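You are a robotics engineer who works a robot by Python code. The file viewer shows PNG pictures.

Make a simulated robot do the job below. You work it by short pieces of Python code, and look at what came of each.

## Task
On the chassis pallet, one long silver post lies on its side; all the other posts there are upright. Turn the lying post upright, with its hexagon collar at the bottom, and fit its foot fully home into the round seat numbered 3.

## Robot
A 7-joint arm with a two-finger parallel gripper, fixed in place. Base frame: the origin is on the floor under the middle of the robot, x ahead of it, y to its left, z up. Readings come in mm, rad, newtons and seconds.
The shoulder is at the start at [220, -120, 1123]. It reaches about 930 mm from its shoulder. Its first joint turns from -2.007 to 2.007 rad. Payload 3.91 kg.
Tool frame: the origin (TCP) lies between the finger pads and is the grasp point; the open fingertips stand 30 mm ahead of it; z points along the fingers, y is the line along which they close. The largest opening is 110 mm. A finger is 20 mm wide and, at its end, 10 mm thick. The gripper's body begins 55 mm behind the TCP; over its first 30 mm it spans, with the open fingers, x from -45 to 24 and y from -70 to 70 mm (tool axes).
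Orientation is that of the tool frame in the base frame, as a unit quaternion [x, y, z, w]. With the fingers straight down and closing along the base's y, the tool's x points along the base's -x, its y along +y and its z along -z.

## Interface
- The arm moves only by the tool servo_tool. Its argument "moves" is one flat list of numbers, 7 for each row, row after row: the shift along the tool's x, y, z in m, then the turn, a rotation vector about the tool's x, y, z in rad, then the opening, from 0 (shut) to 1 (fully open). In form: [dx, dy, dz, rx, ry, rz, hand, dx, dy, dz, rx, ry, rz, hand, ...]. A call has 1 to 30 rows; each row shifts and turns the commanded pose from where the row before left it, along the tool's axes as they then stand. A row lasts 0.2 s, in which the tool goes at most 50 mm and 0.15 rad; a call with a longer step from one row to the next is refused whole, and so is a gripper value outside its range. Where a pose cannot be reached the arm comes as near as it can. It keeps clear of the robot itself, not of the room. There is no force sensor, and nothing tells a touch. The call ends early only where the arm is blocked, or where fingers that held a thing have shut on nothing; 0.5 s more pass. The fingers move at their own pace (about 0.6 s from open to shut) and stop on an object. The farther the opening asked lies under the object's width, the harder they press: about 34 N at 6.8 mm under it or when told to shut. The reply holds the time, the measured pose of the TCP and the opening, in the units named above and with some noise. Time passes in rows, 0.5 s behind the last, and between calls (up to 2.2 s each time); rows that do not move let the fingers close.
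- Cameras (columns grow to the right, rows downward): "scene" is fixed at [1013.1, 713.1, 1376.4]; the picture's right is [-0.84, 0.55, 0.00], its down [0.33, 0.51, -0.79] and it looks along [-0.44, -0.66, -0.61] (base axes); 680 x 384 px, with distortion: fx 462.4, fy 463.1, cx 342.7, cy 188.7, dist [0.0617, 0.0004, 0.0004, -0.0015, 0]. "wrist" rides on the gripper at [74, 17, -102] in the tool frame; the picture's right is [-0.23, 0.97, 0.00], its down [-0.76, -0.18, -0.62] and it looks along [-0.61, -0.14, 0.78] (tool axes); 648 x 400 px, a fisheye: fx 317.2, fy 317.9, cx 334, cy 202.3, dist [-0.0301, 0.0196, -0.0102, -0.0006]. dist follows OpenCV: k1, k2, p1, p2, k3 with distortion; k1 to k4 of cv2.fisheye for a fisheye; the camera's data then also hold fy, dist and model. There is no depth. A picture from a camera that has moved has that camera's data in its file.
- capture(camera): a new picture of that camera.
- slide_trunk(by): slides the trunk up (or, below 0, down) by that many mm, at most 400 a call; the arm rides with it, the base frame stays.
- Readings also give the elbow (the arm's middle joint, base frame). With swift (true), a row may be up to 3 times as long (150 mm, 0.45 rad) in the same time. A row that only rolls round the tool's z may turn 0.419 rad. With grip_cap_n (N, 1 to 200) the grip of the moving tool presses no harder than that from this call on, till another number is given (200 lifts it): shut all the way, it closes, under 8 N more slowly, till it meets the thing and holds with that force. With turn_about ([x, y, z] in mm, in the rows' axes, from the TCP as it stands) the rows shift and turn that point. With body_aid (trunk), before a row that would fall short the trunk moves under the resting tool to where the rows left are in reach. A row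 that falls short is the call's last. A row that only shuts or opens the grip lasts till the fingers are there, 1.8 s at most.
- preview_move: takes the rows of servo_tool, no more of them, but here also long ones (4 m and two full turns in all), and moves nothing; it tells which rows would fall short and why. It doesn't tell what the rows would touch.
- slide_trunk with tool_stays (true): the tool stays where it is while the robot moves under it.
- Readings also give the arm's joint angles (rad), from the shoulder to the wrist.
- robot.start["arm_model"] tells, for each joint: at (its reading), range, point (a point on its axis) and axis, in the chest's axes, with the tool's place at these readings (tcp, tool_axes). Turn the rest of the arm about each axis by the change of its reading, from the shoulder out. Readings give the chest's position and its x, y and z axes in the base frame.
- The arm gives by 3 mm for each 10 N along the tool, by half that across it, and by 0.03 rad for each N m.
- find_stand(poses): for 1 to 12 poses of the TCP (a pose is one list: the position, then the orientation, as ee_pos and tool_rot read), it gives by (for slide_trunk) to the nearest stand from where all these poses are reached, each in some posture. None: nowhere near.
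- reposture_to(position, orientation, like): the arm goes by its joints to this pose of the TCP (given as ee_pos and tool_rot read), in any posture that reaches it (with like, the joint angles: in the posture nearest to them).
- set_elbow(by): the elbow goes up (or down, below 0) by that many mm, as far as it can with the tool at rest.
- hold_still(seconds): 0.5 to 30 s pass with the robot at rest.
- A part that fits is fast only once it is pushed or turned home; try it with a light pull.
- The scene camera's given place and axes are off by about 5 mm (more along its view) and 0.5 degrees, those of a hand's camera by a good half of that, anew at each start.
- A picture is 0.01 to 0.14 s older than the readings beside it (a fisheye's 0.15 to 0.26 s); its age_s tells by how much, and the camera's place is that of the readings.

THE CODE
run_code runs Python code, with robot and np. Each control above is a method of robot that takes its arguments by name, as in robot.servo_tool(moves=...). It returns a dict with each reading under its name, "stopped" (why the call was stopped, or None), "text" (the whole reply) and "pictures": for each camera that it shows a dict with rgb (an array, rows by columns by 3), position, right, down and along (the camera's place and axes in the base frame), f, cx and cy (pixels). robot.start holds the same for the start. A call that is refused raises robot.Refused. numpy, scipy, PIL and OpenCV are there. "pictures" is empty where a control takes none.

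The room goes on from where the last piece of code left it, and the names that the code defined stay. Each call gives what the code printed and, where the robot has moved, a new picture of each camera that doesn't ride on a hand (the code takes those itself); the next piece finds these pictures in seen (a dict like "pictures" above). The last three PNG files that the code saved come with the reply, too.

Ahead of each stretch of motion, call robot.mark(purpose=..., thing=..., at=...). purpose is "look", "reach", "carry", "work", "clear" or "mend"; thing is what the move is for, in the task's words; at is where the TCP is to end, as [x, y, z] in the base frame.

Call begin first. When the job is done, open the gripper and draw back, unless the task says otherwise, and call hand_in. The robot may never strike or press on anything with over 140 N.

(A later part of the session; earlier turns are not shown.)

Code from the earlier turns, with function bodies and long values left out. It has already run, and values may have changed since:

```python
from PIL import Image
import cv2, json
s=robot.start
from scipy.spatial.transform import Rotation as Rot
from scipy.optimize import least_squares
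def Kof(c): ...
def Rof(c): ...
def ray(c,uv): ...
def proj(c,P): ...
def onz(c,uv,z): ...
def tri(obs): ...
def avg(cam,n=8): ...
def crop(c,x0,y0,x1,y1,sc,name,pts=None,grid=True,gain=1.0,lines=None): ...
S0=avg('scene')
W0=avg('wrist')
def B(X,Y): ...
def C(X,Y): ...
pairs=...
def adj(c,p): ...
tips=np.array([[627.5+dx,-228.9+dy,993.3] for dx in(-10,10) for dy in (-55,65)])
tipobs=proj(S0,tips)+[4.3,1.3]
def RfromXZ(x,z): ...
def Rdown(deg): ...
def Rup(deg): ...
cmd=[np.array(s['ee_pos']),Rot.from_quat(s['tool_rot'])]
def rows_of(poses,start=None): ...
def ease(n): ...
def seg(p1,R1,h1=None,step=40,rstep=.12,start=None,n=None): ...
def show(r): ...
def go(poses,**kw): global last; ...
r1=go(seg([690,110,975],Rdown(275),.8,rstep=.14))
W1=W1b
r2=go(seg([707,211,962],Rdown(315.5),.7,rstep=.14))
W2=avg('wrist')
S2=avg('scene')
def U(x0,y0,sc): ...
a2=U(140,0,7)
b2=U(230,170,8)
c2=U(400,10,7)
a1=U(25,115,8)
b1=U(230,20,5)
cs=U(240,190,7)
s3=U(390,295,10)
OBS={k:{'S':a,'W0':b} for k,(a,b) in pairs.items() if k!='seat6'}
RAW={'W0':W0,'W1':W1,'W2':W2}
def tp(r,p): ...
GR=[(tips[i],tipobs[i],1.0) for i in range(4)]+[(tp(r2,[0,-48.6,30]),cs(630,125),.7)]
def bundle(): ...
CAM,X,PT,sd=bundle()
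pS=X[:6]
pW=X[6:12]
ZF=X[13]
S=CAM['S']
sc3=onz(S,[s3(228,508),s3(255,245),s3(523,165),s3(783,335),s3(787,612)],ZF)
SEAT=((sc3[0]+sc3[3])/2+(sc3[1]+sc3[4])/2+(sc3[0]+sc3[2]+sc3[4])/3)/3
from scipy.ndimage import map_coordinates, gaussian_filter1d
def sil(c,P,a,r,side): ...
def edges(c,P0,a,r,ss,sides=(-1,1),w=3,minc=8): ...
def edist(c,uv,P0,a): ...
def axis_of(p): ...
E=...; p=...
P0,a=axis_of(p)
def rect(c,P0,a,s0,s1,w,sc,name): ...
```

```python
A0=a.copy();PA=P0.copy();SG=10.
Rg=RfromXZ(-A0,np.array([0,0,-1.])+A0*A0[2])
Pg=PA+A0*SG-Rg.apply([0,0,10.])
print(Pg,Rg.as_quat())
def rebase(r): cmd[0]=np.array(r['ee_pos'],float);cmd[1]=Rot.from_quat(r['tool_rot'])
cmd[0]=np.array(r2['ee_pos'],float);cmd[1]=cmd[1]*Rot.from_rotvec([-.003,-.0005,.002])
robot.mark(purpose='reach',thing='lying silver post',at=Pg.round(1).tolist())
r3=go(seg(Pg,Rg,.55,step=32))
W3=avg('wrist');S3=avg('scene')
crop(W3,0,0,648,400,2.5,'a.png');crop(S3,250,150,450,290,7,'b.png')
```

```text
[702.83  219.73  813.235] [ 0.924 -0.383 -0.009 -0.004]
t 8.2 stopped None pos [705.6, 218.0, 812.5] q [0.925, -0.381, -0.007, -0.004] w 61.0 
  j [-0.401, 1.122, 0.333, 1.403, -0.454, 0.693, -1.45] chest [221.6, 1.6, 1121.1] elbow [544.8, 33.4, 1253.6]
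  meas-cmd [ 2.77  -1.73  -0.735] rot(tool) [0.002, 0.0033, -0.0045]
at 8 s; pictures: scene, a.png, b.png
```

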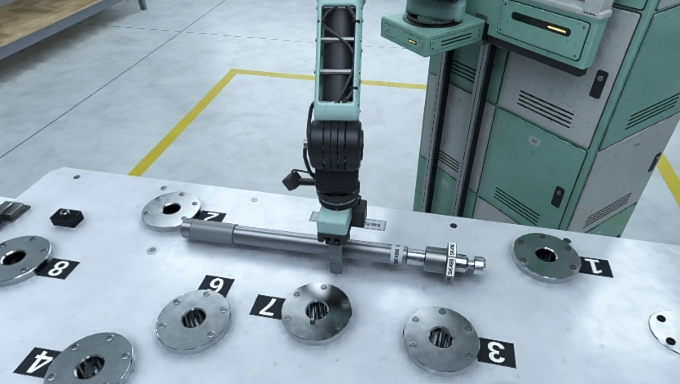

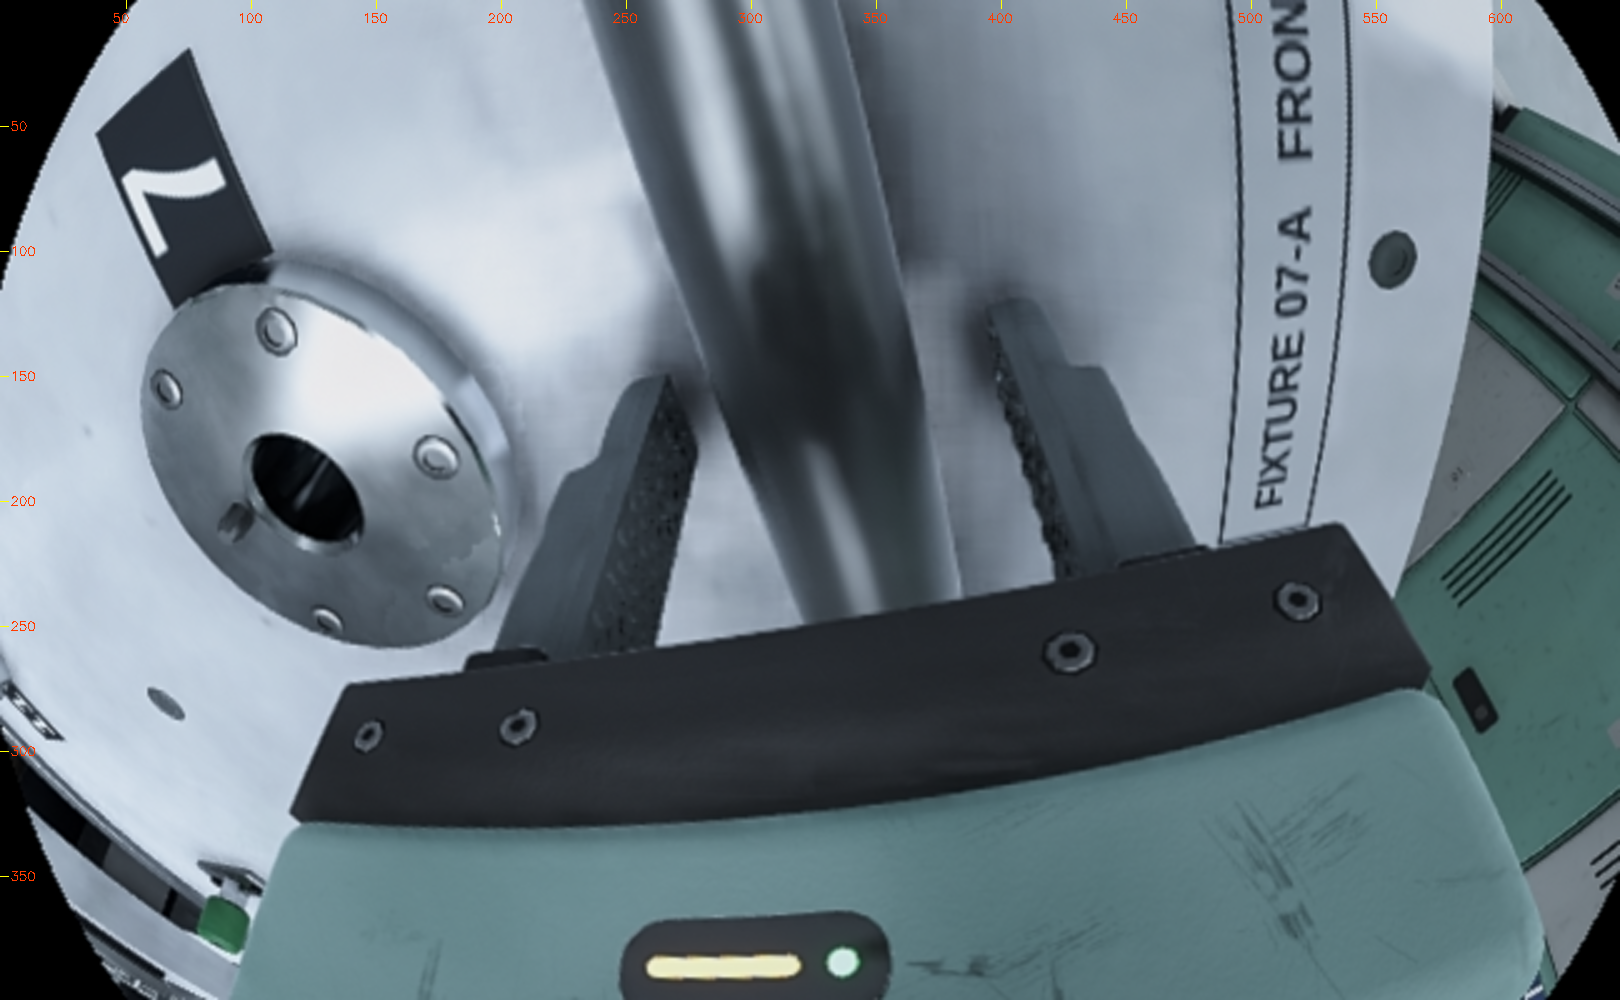

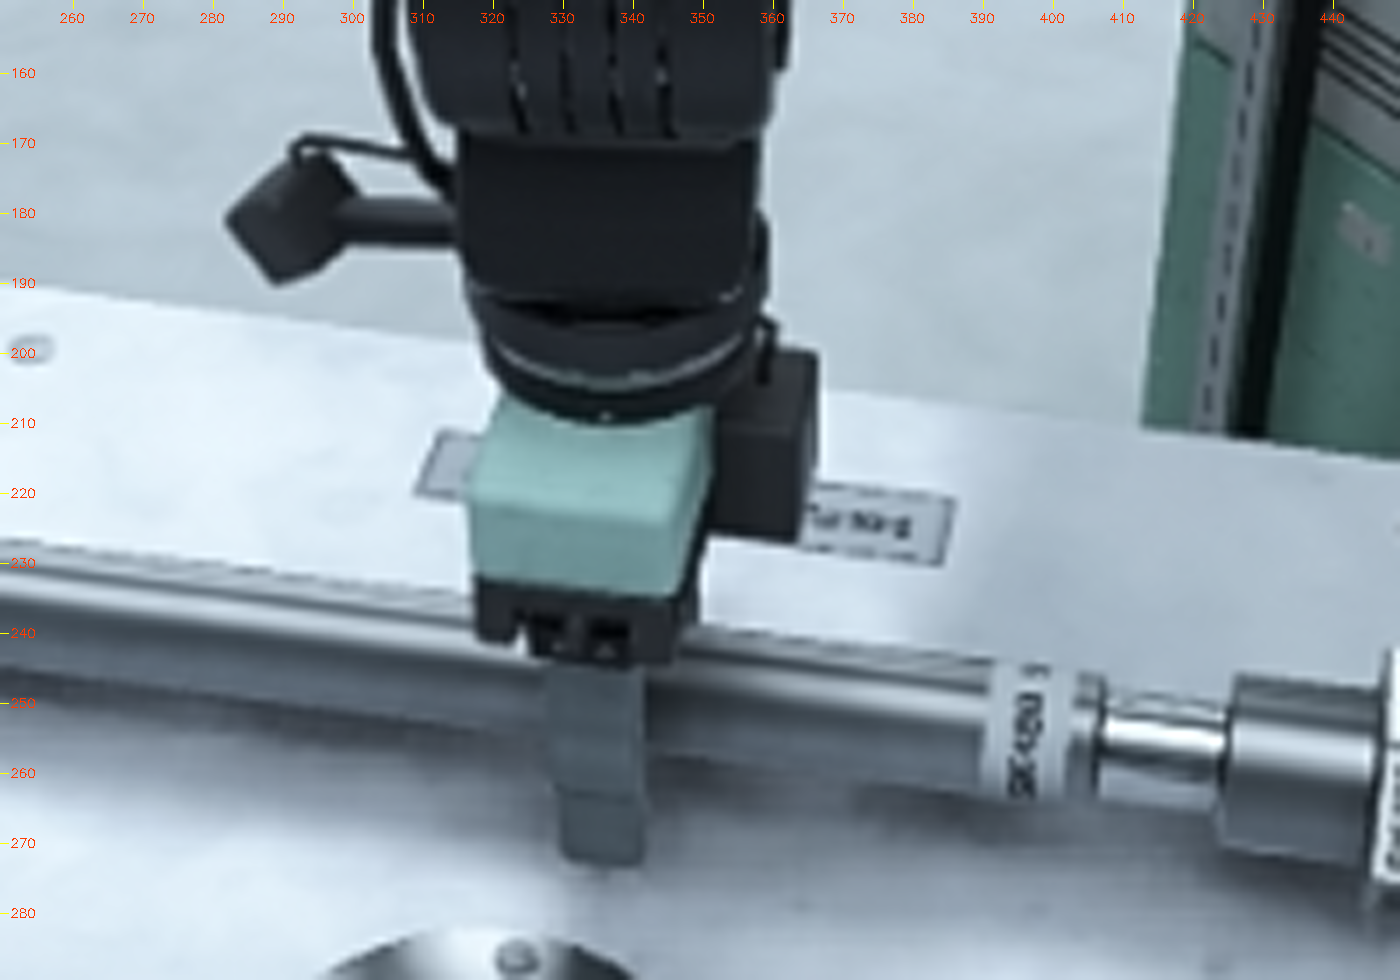

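```python
crop(W3,30,10,220,270,5,'a.png');crop(W3,520,75,590,130,10,'b.png')
def intool(c,r):
    c=dict(c);Rm=Rot.from_quat(r['tool_rot']).inv()
    c['position']=Rm.apply(c['position']-np.array(r['ee_pos']))
    for k in('right','down','along'): c[k]=Rm.apply(c[k])
    return c
L=[intool(c,r) for c,r in((W0,s),(W1,r1),(W2,r2),(W3,r3))]
for c in L: print(c['position'],np.round(c['right'],4).tolist(),np.round(c['along'],4).tolist())
MOUNT=dict(L[0])
for k in('position','right','down','along'): MOUNT[k]=np.mean([c[k] for c in L],0)
def wtool(c):
    m=adj(MOUNT,pW);m['rgb']=c['rgb'];return m
def post_in_tool(c,ss=np.r_[np.arange(-36,-16,2),np.arange(18,66,2)],p=np.array([0,10,0,0.]),r=16.,name=None,w=(8,4,2)):
    m=wtool(c)
    ax=lambda p:(np.array([0,p[0],p[1]]),np.array([1,p[2],p[3]])/np.linalg.norm([1,p[2],p[3]]))
    for ww in w:
        E=edges(m,*ax(p),r,ss,w=ww,minc=4)
        o=least_squares(lambda p:edist(m,[e[0] for e in E],*ax(p))-r,p,loss='cauchy',f_scale=.15,x_scale='jac');p=o.x
    print('post in tool y,z,dy,dz',np.round(p,4).tolist(),len(E),np.median(np.abs(o.fun)))
    if name: crop(m,200,0,450,260,4,name,pts=[e[0] for e in E])
    return p
pt3=post_in_tool(W3,ss=np.arange(-36,66,2),name='c.png')
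Rm=Rot.from_quat(r3['tool_rot']).inv();print(Rm.apply(PA-r3['ee_pos']),Rm.apply(-A0))
```

```text
[  73.3     18.906 -102.762] [-0.2262, 0.9741, 0.0028] [-0.6054, -0.1429, 0.783]
[  74.47    17.033 -102.687] [-0.2272, 0.9738, -0.0019] [-0.6069, -0.1401, 0.7823]
[  74.611   17.227 -102.849] [-0.2265, 0.974, -0.0009] [-0.6064, -0.1402, 0.7827]
[  71.985   19.033 -101.903] [-0.2261, 0.9741, -0.0009] [-0.6067, -0.1402, 0.7824]
post in tool y,z,dy,dz [1.3961, 6.5992, 0.0021, -0.0145] 94 0.07432268946856979
[6.771 0.786 9.347] [1.    0.004 0.003]
at 8 s; pictures: a.png, b.png, c.png
```

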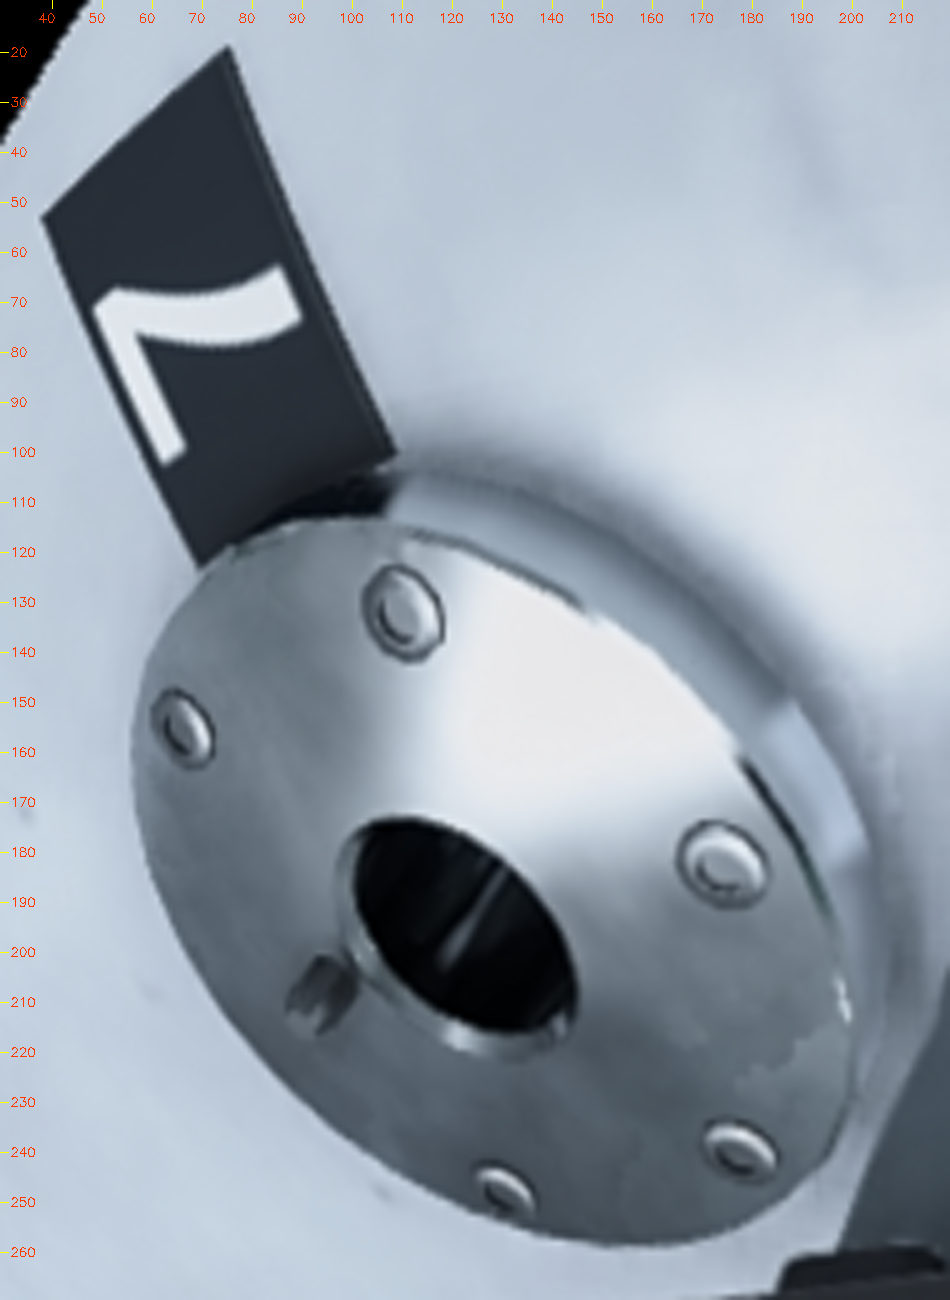

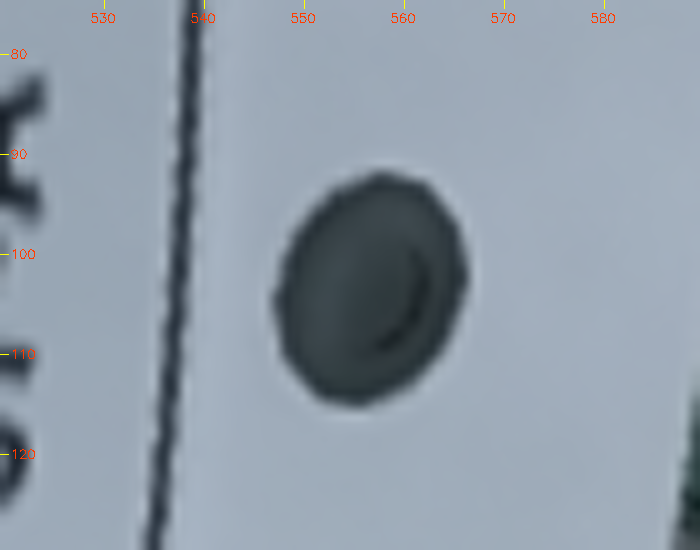

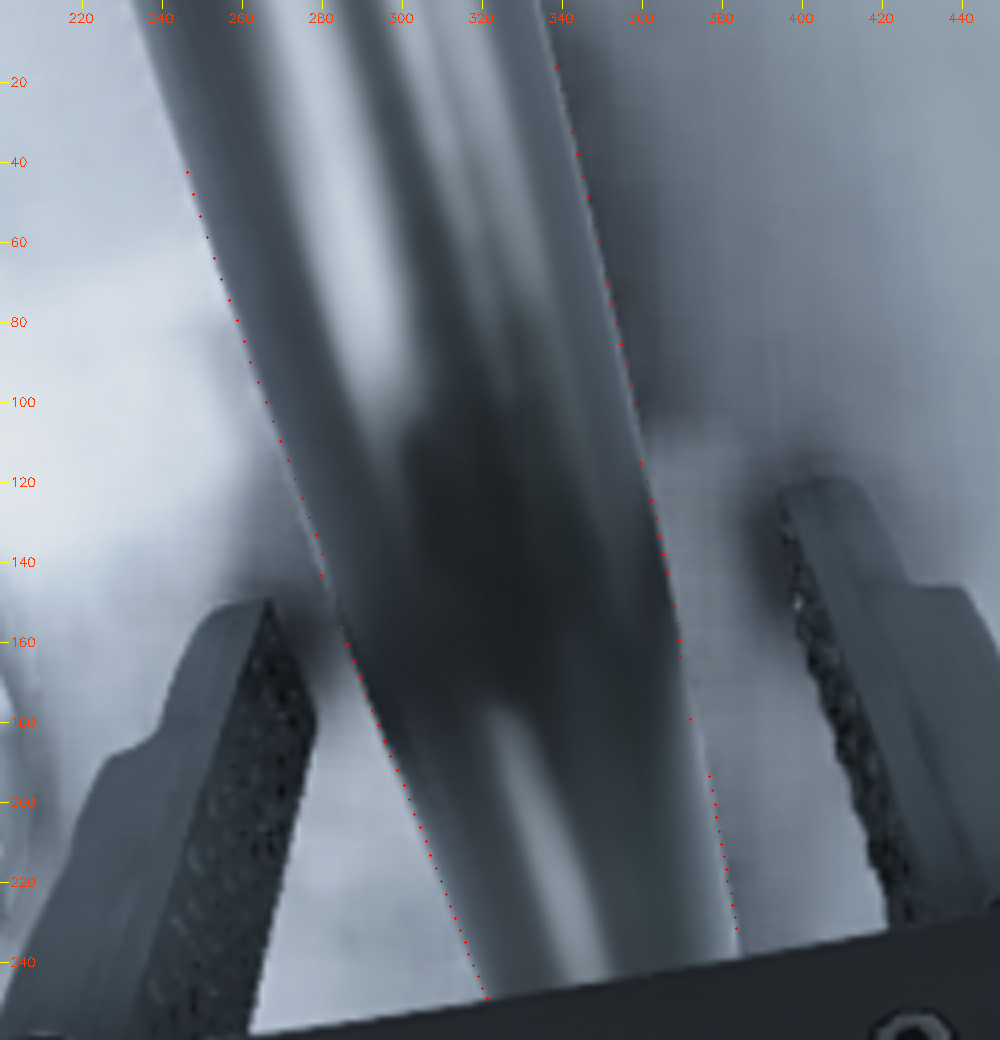

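```python
pt3=post_in_tool(W3,r=16.4)
robot.mark(purpose='reach',thing='lying silver post',at=Pg.round(1).tolist())
r4=go([(cmd[0],cmd[1],0.0)])
W4=avg('wrist');S4=avg('scene')
pt4=post_in_tool(W4,r=16.4)
if 27<r4['gripper_width']<36:
    robot.mark(purpose='carry',thing='silver post',at=[665,444,1065])
    r5=go(seg(cmd[0]+[0,0,60],cmd[1],0.0,n=4))
    W5=avg('wrist');S5=avg('scene')
    crop(S5,0,0,680,384,2.5,'b.png')
    pt5=post_in_tool(W5,r=16.4,name='a.png')
```

```text
post in tool y,z,dy,dz [0.9884, 9.4778, 0.0025, -0.0157] 67 0.04458691195618414
t 9.3 stopped None pos [704.1, 219.4, 811.5] q [0.925, -0.381, -0.008, -0.004] w 32.6 
  j [-0.401, 1.122, 0.333, 1.405, -0.454, 0.693, -1.45] chest [221.5, 0.8, 1122.2] elbow [544.8, 33.4, 1253.6]
  meas-cmd [ 1.27  -0.33  -1.735] rot(tool) [0.0012, 0.0015, -0.0045]
post in tool y,z,dy,dz [0.2734, 10.9664, 0.0123, -0.0496] 68 0.04916157304632662
t 10.6 stopped None pos [701.1, 218.9, 872.1] q [0.925, -0.38, -0.01, -0.003] w 32.6 
  j [-0.391, 0.998, 0.351, 1.449, -0.4, 0.768, -1.48] chest [222.1, -0.0, 1121.3] elbow [530.2, 21.9, 1299.4]
  meas-cmd [-1.73  -0.83  -1.135] rot(tool) [-0.0022, -0.0015, -0.0063]
post in tool y,z,dy,dz [0.0169, 12.2404, 0.0003, 0.1961] 66 0.04897719122631017
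at 11 s; pictures: scene, b.png, a.png
```

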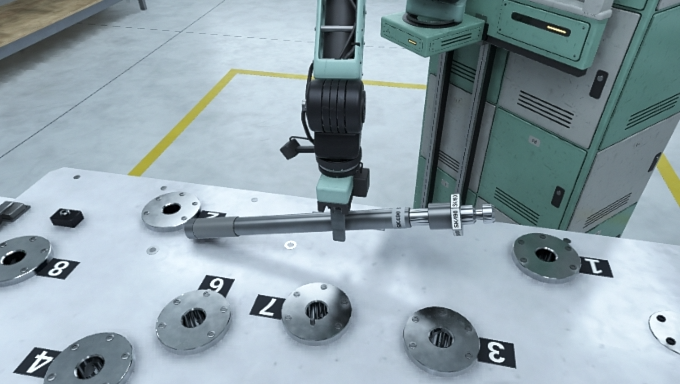

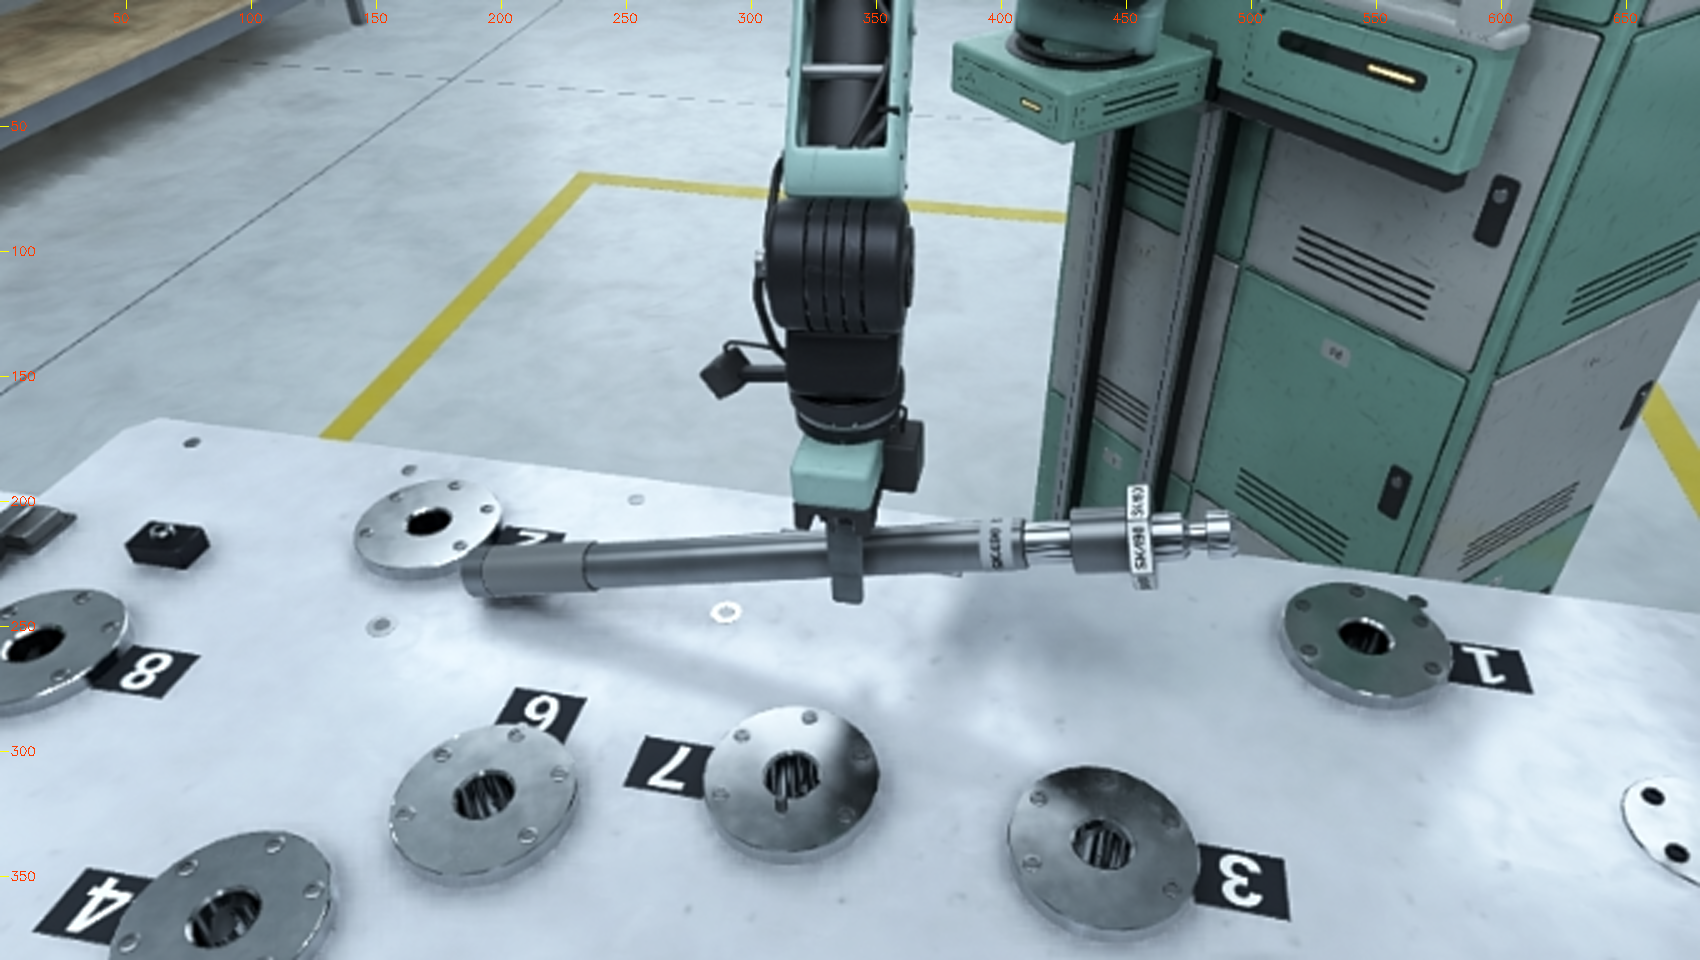

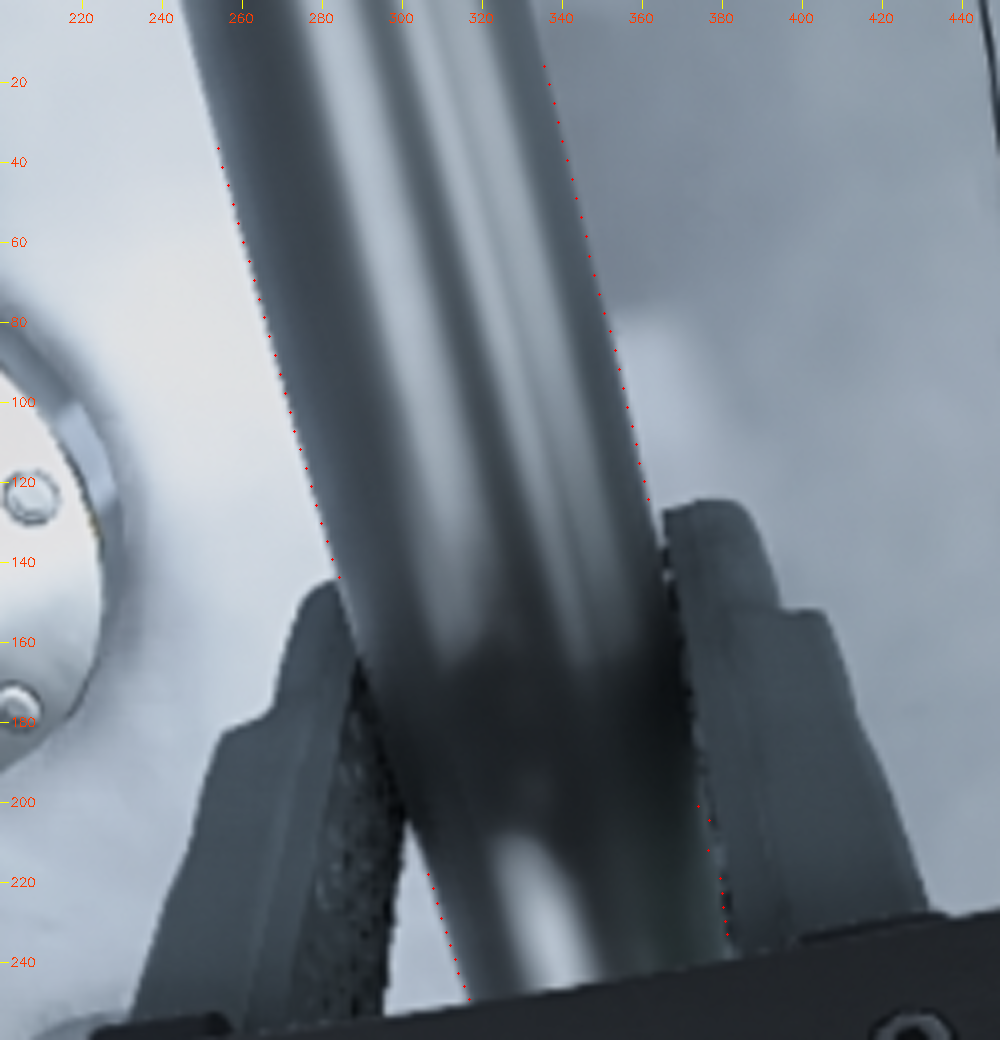

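```python
AM=s['arm_model']
def fk(q):
    P=np.array(AM['tcp'],float);Rm=np.array(AM['tool_axes']).T
    for i in range(6,-1,-1):
        ax=np.array(AM['axis'][i]);ax/=np.linalg.norm(ax);Q=Rot.from_rotvec(ax*(q[i]-AM['at'][i]));pt=np.array(AM['point'][i])
        P=pt+Q.apply(P-pt);Rm=Q.as_matrix()@Rm
    return P+[221.5,1.1,1121.3],Rot.from_matrix(Rm)
def campose(c):
    Rm=Rot.from_matrix(Rof(c)@Rof(MOUNT).T);return c['position']-Rm.apply([74,17,-102]),Rm
for n,r,c in(('0',s,W0),('1',r1,W1),('2',r2,W2),('3',r3,W3),('4',r4,W4),('5',r5,W5)):
    P,Q=fk(r['joint angles']);Pc,Qc=campose(c);Qe=Rot.from_quat(r['tool_rot'])
    print(n,'ee',r['ee_pos'],'fk',P,'cam',Pc,'rot fk/cam/ee',*[np.round((Rg.inv()*q).as_rotvec(),4).tolist() for q in(Q,Qc,Qe)] if n>'2' else '',r['chest position'])
crop(W5,0,0,648,400,2.5,'a.png');crop(W4,0,0,648,400,2.5,'b.png')
```

```text
0 ee [627.5, -228.9, 1023.3] fk [ 627.463 -225.289 1023.488] cam [ 628.069 -227.262 1024.016] rot fk/cam/ee [221.3, 1.1, 1121.2]
1 ee [689.2, 112.3, 974.5] fk [688.112 115.038 974.409] cam [689.098 111.895 975.225] rot fk/cam/ee [221.4, 1.5, 1121.2]
2 ee [706.2, 213.3, 962.3] fk [706.14  214.55  962.314] cam [706.424 212.663 963.141] rot fk/cam/ee [221.5, 1.6, 1121.1]
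3 ee [705.6, 218.0, 812.5] fk [704.633 219.607 812.386] cam [702.64  217.948 812.453] rot fk/cam/ee [0.0019, 0.0054, -0.0039] [0.0014, 0.0029, -0.0049] [0.002, 0.0033, -0.0045] [221.6, 1.6, 1121.1]
4 ee [704.1, 219.4, 811.5] fk [703.802 219.257 811.943] cam [702.187 218.019 812.197] rot fk/cam/ee [-0.0, 0.005, -0.0045] [0.0001, 0.002, -0.0047] [0.0012, 0.0015, -0.0045] [221.5, 0.8, 1122.2]
5 ee [701.1, 218.9, 872.1] fk [701.092 220.97  875.235] cam [701.32  219.353 874.269] rot fk/cam/ee [0.0009, 0.0009, -0.0073] [-0.0001, -0.0029, -0.0048] [-0.0022, -0.0015, -0.0063] [222.1, -0.0, 1121.3]
at 11 s; pictures: a.png, b.png
```

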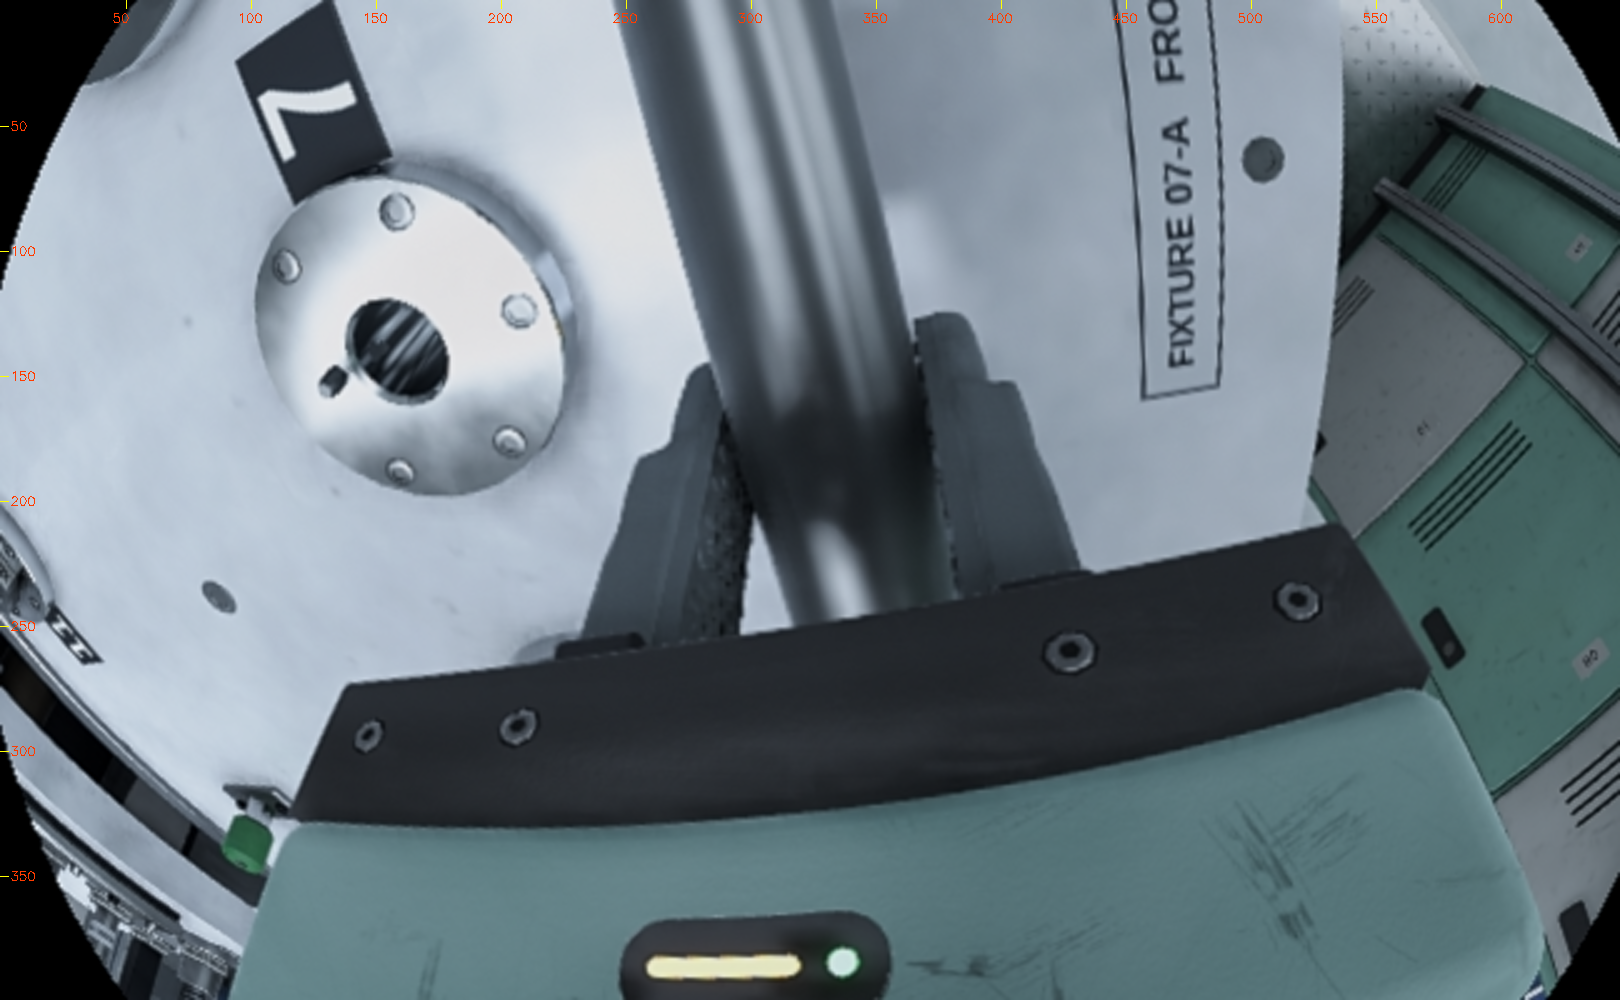

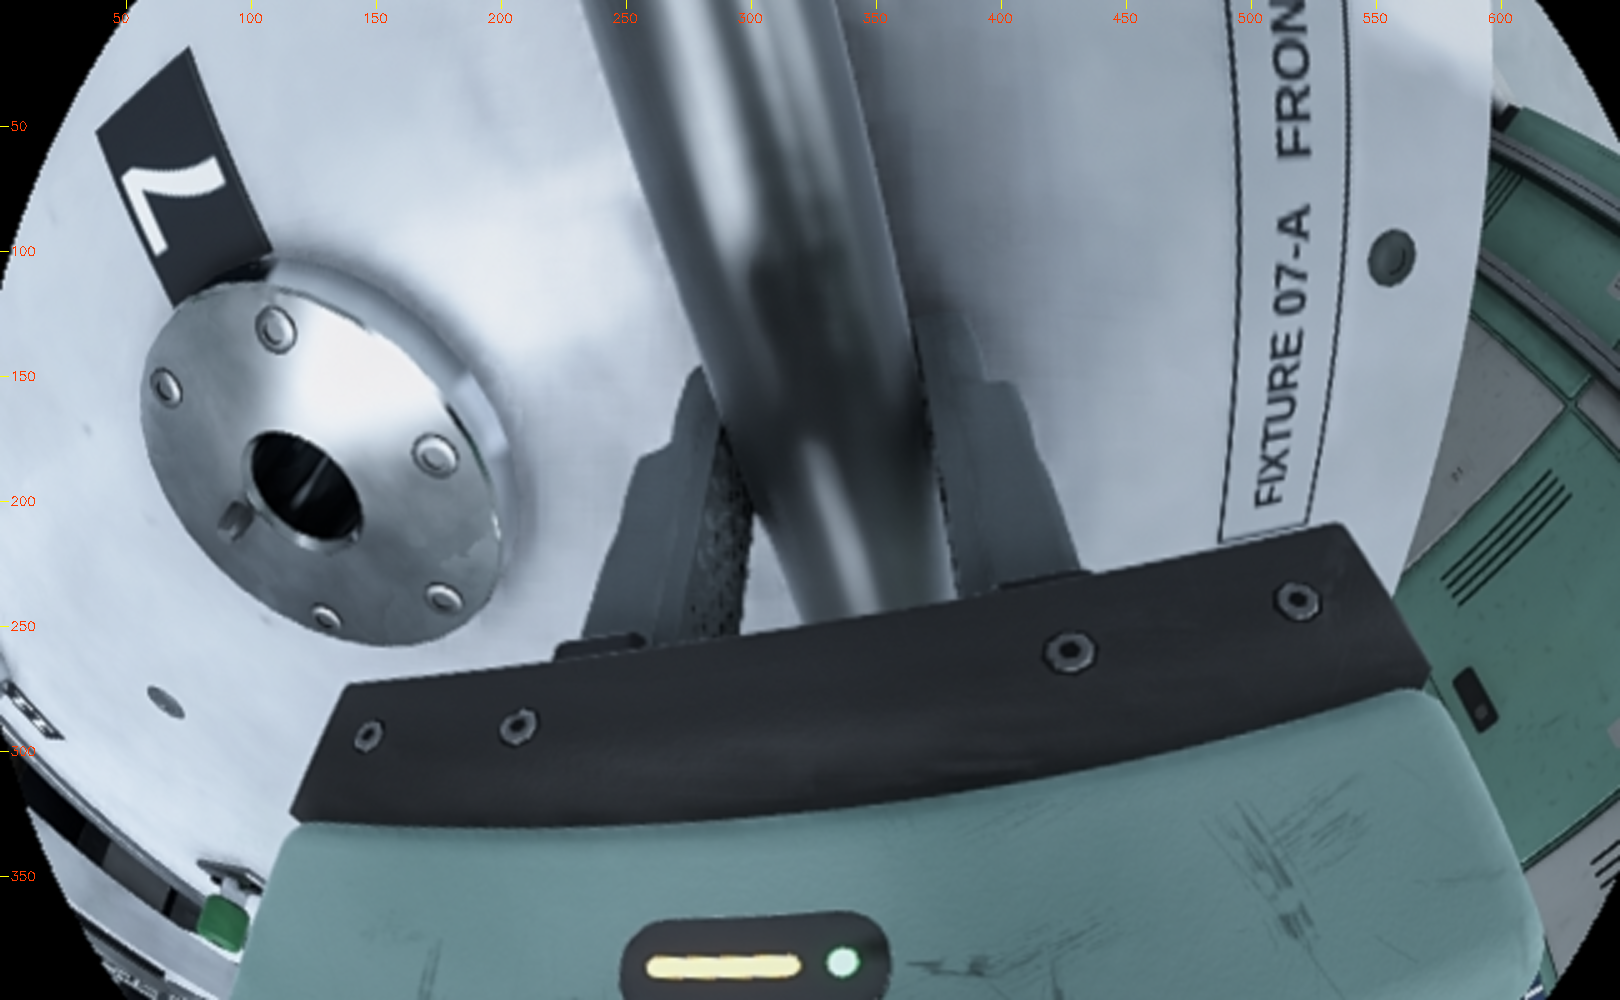

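```python
Pg2=Pg-40*np.r_[A0[:2],0]
robot.mark(purpose='mend',thing='lying silver post',at=Pg2.round(1).tolist())
dn=seg(Pg+[0,0,.5],Rg,0.0,n=5)
op=[(dn[-1][0],Rg,0.0),(dn[-1][0],Rg,0.45)]
sl=seg(Pg2+[0,0,.2],Rg,.45,start=op[-1],n=3)
r6=go(dn+op+sl)
W6=avg('wrist');S6=avg('scene')
pt6=post_in_tool(W6,r=16.4,name='a.png');print(campose(W6)[0])
rect(dict(S,rgb=S6['rgb']),PA,A0,90,270,45,9,'b.png')
```

```text
t 13.3 stopped None pos [730.7, 189.4, 810.2] q [0.925, -0.38, -0.008, -0.003] w 49.9 
  j [-0.346, 1.136, 0.328, 1.368, -0.436, 0.712, -1.534] chest [222.2, 1.0, 1121.8] elbow [557.2, 13.6, 1251.6]
  meas-cmd [-0.396 -2.037 -3.235] rot(tool) [-0.0006, 0.0022, -0.0063]
post in tool y,z,dy,dz [1.1205, 9.4779, -0.0048, -0.0189] 65 0.04188350674605701
[729.344 190.503 812.195]
at 13 s; pictures: scene, a.png, b.png
```

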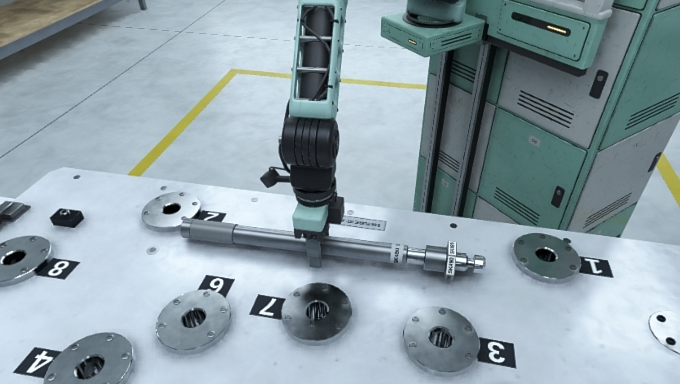

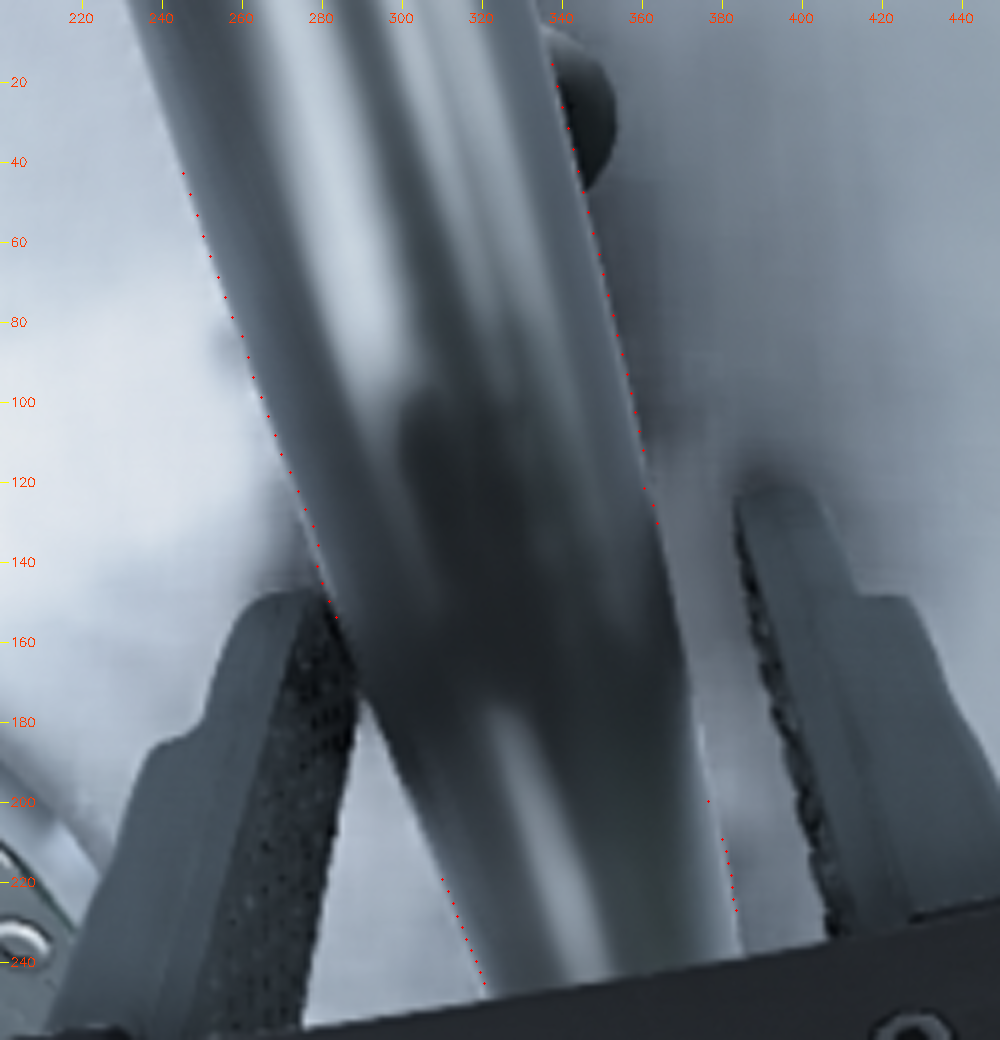

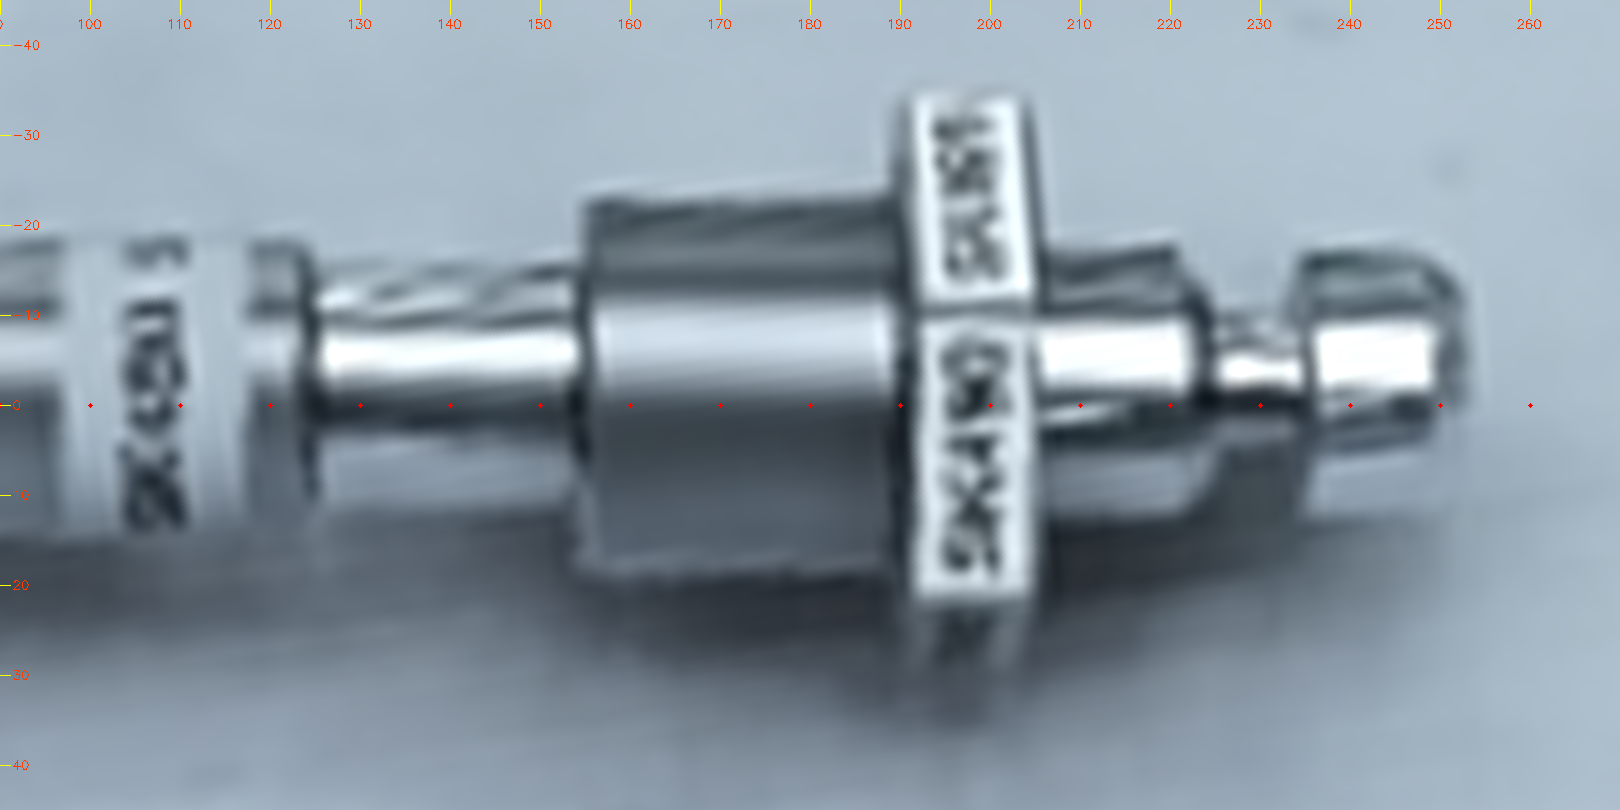

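```python
robot.mark(purpose='mend',thing='lying silver post',at=Pg2.round(1).tolist())
r7=go([(cmd[0],cmd[1],0.0)])
if 27<r7['gripper_width']<36:
    robot.mark(purpose='carry',thing='silver post',at=[665,444,1095])
    r8=go(seg(cmd[0]+[0,0,75],cmd[1]*Rot.from_rotvec([0,.15,0]),0.0,n=5))
    W8=avg('wrist');S8=avg('scene')
    crop(S8,0,0,680,384,2.5,'b.png')
    pt8=post_in_tool(W8,r=16.4,name='a.png');print(campose(W8)[0]-cmd[0],(cmd[1].inv()*campose(W8)[1]).as_rotvec())
```

```text
t 14.3 stopped None pos [730.5, 189.3, 809.7] q [0.925, -0.38, -0.009, -0.003] w 32.7 
  j [-0.346, 1.138, 0.328, 1.367, -0.435, 0.714, -1.534] chest [222.1, 0.9, 1121.8] elbow [555.4, 12.2, 1248.0]
  meas-cmd [-0.596 -2.137 -3.735] rot(tool) [-0.0014, 0.0004, -0.0063]
t 15.8 stopped None pos [731.1, 189.0, 887.5] q [0.922, -0.382, 0.062, 0.024] w 32.7 
  j [-0.436, 0.962, 0.248, 1.449, -0.487, 0.773, -1.421] chest [223.1, 1.2, 1122.7] elbow [517.9, 30.4, 1310.6]
  meas-cmd [ 0.004 -2.437 -0.935] rot(tool) [0.0032, 0.0023, -0.0001]
post in tool y,z,dy,dz [0.0971, 10.5059, 0.0029, -0.1976] 68 0.054174087268114235
[ 0.059 -2.484  0.297] [0.005 0.001 0.002]
at 16 s; pictures: scene, b.png, a.png
```

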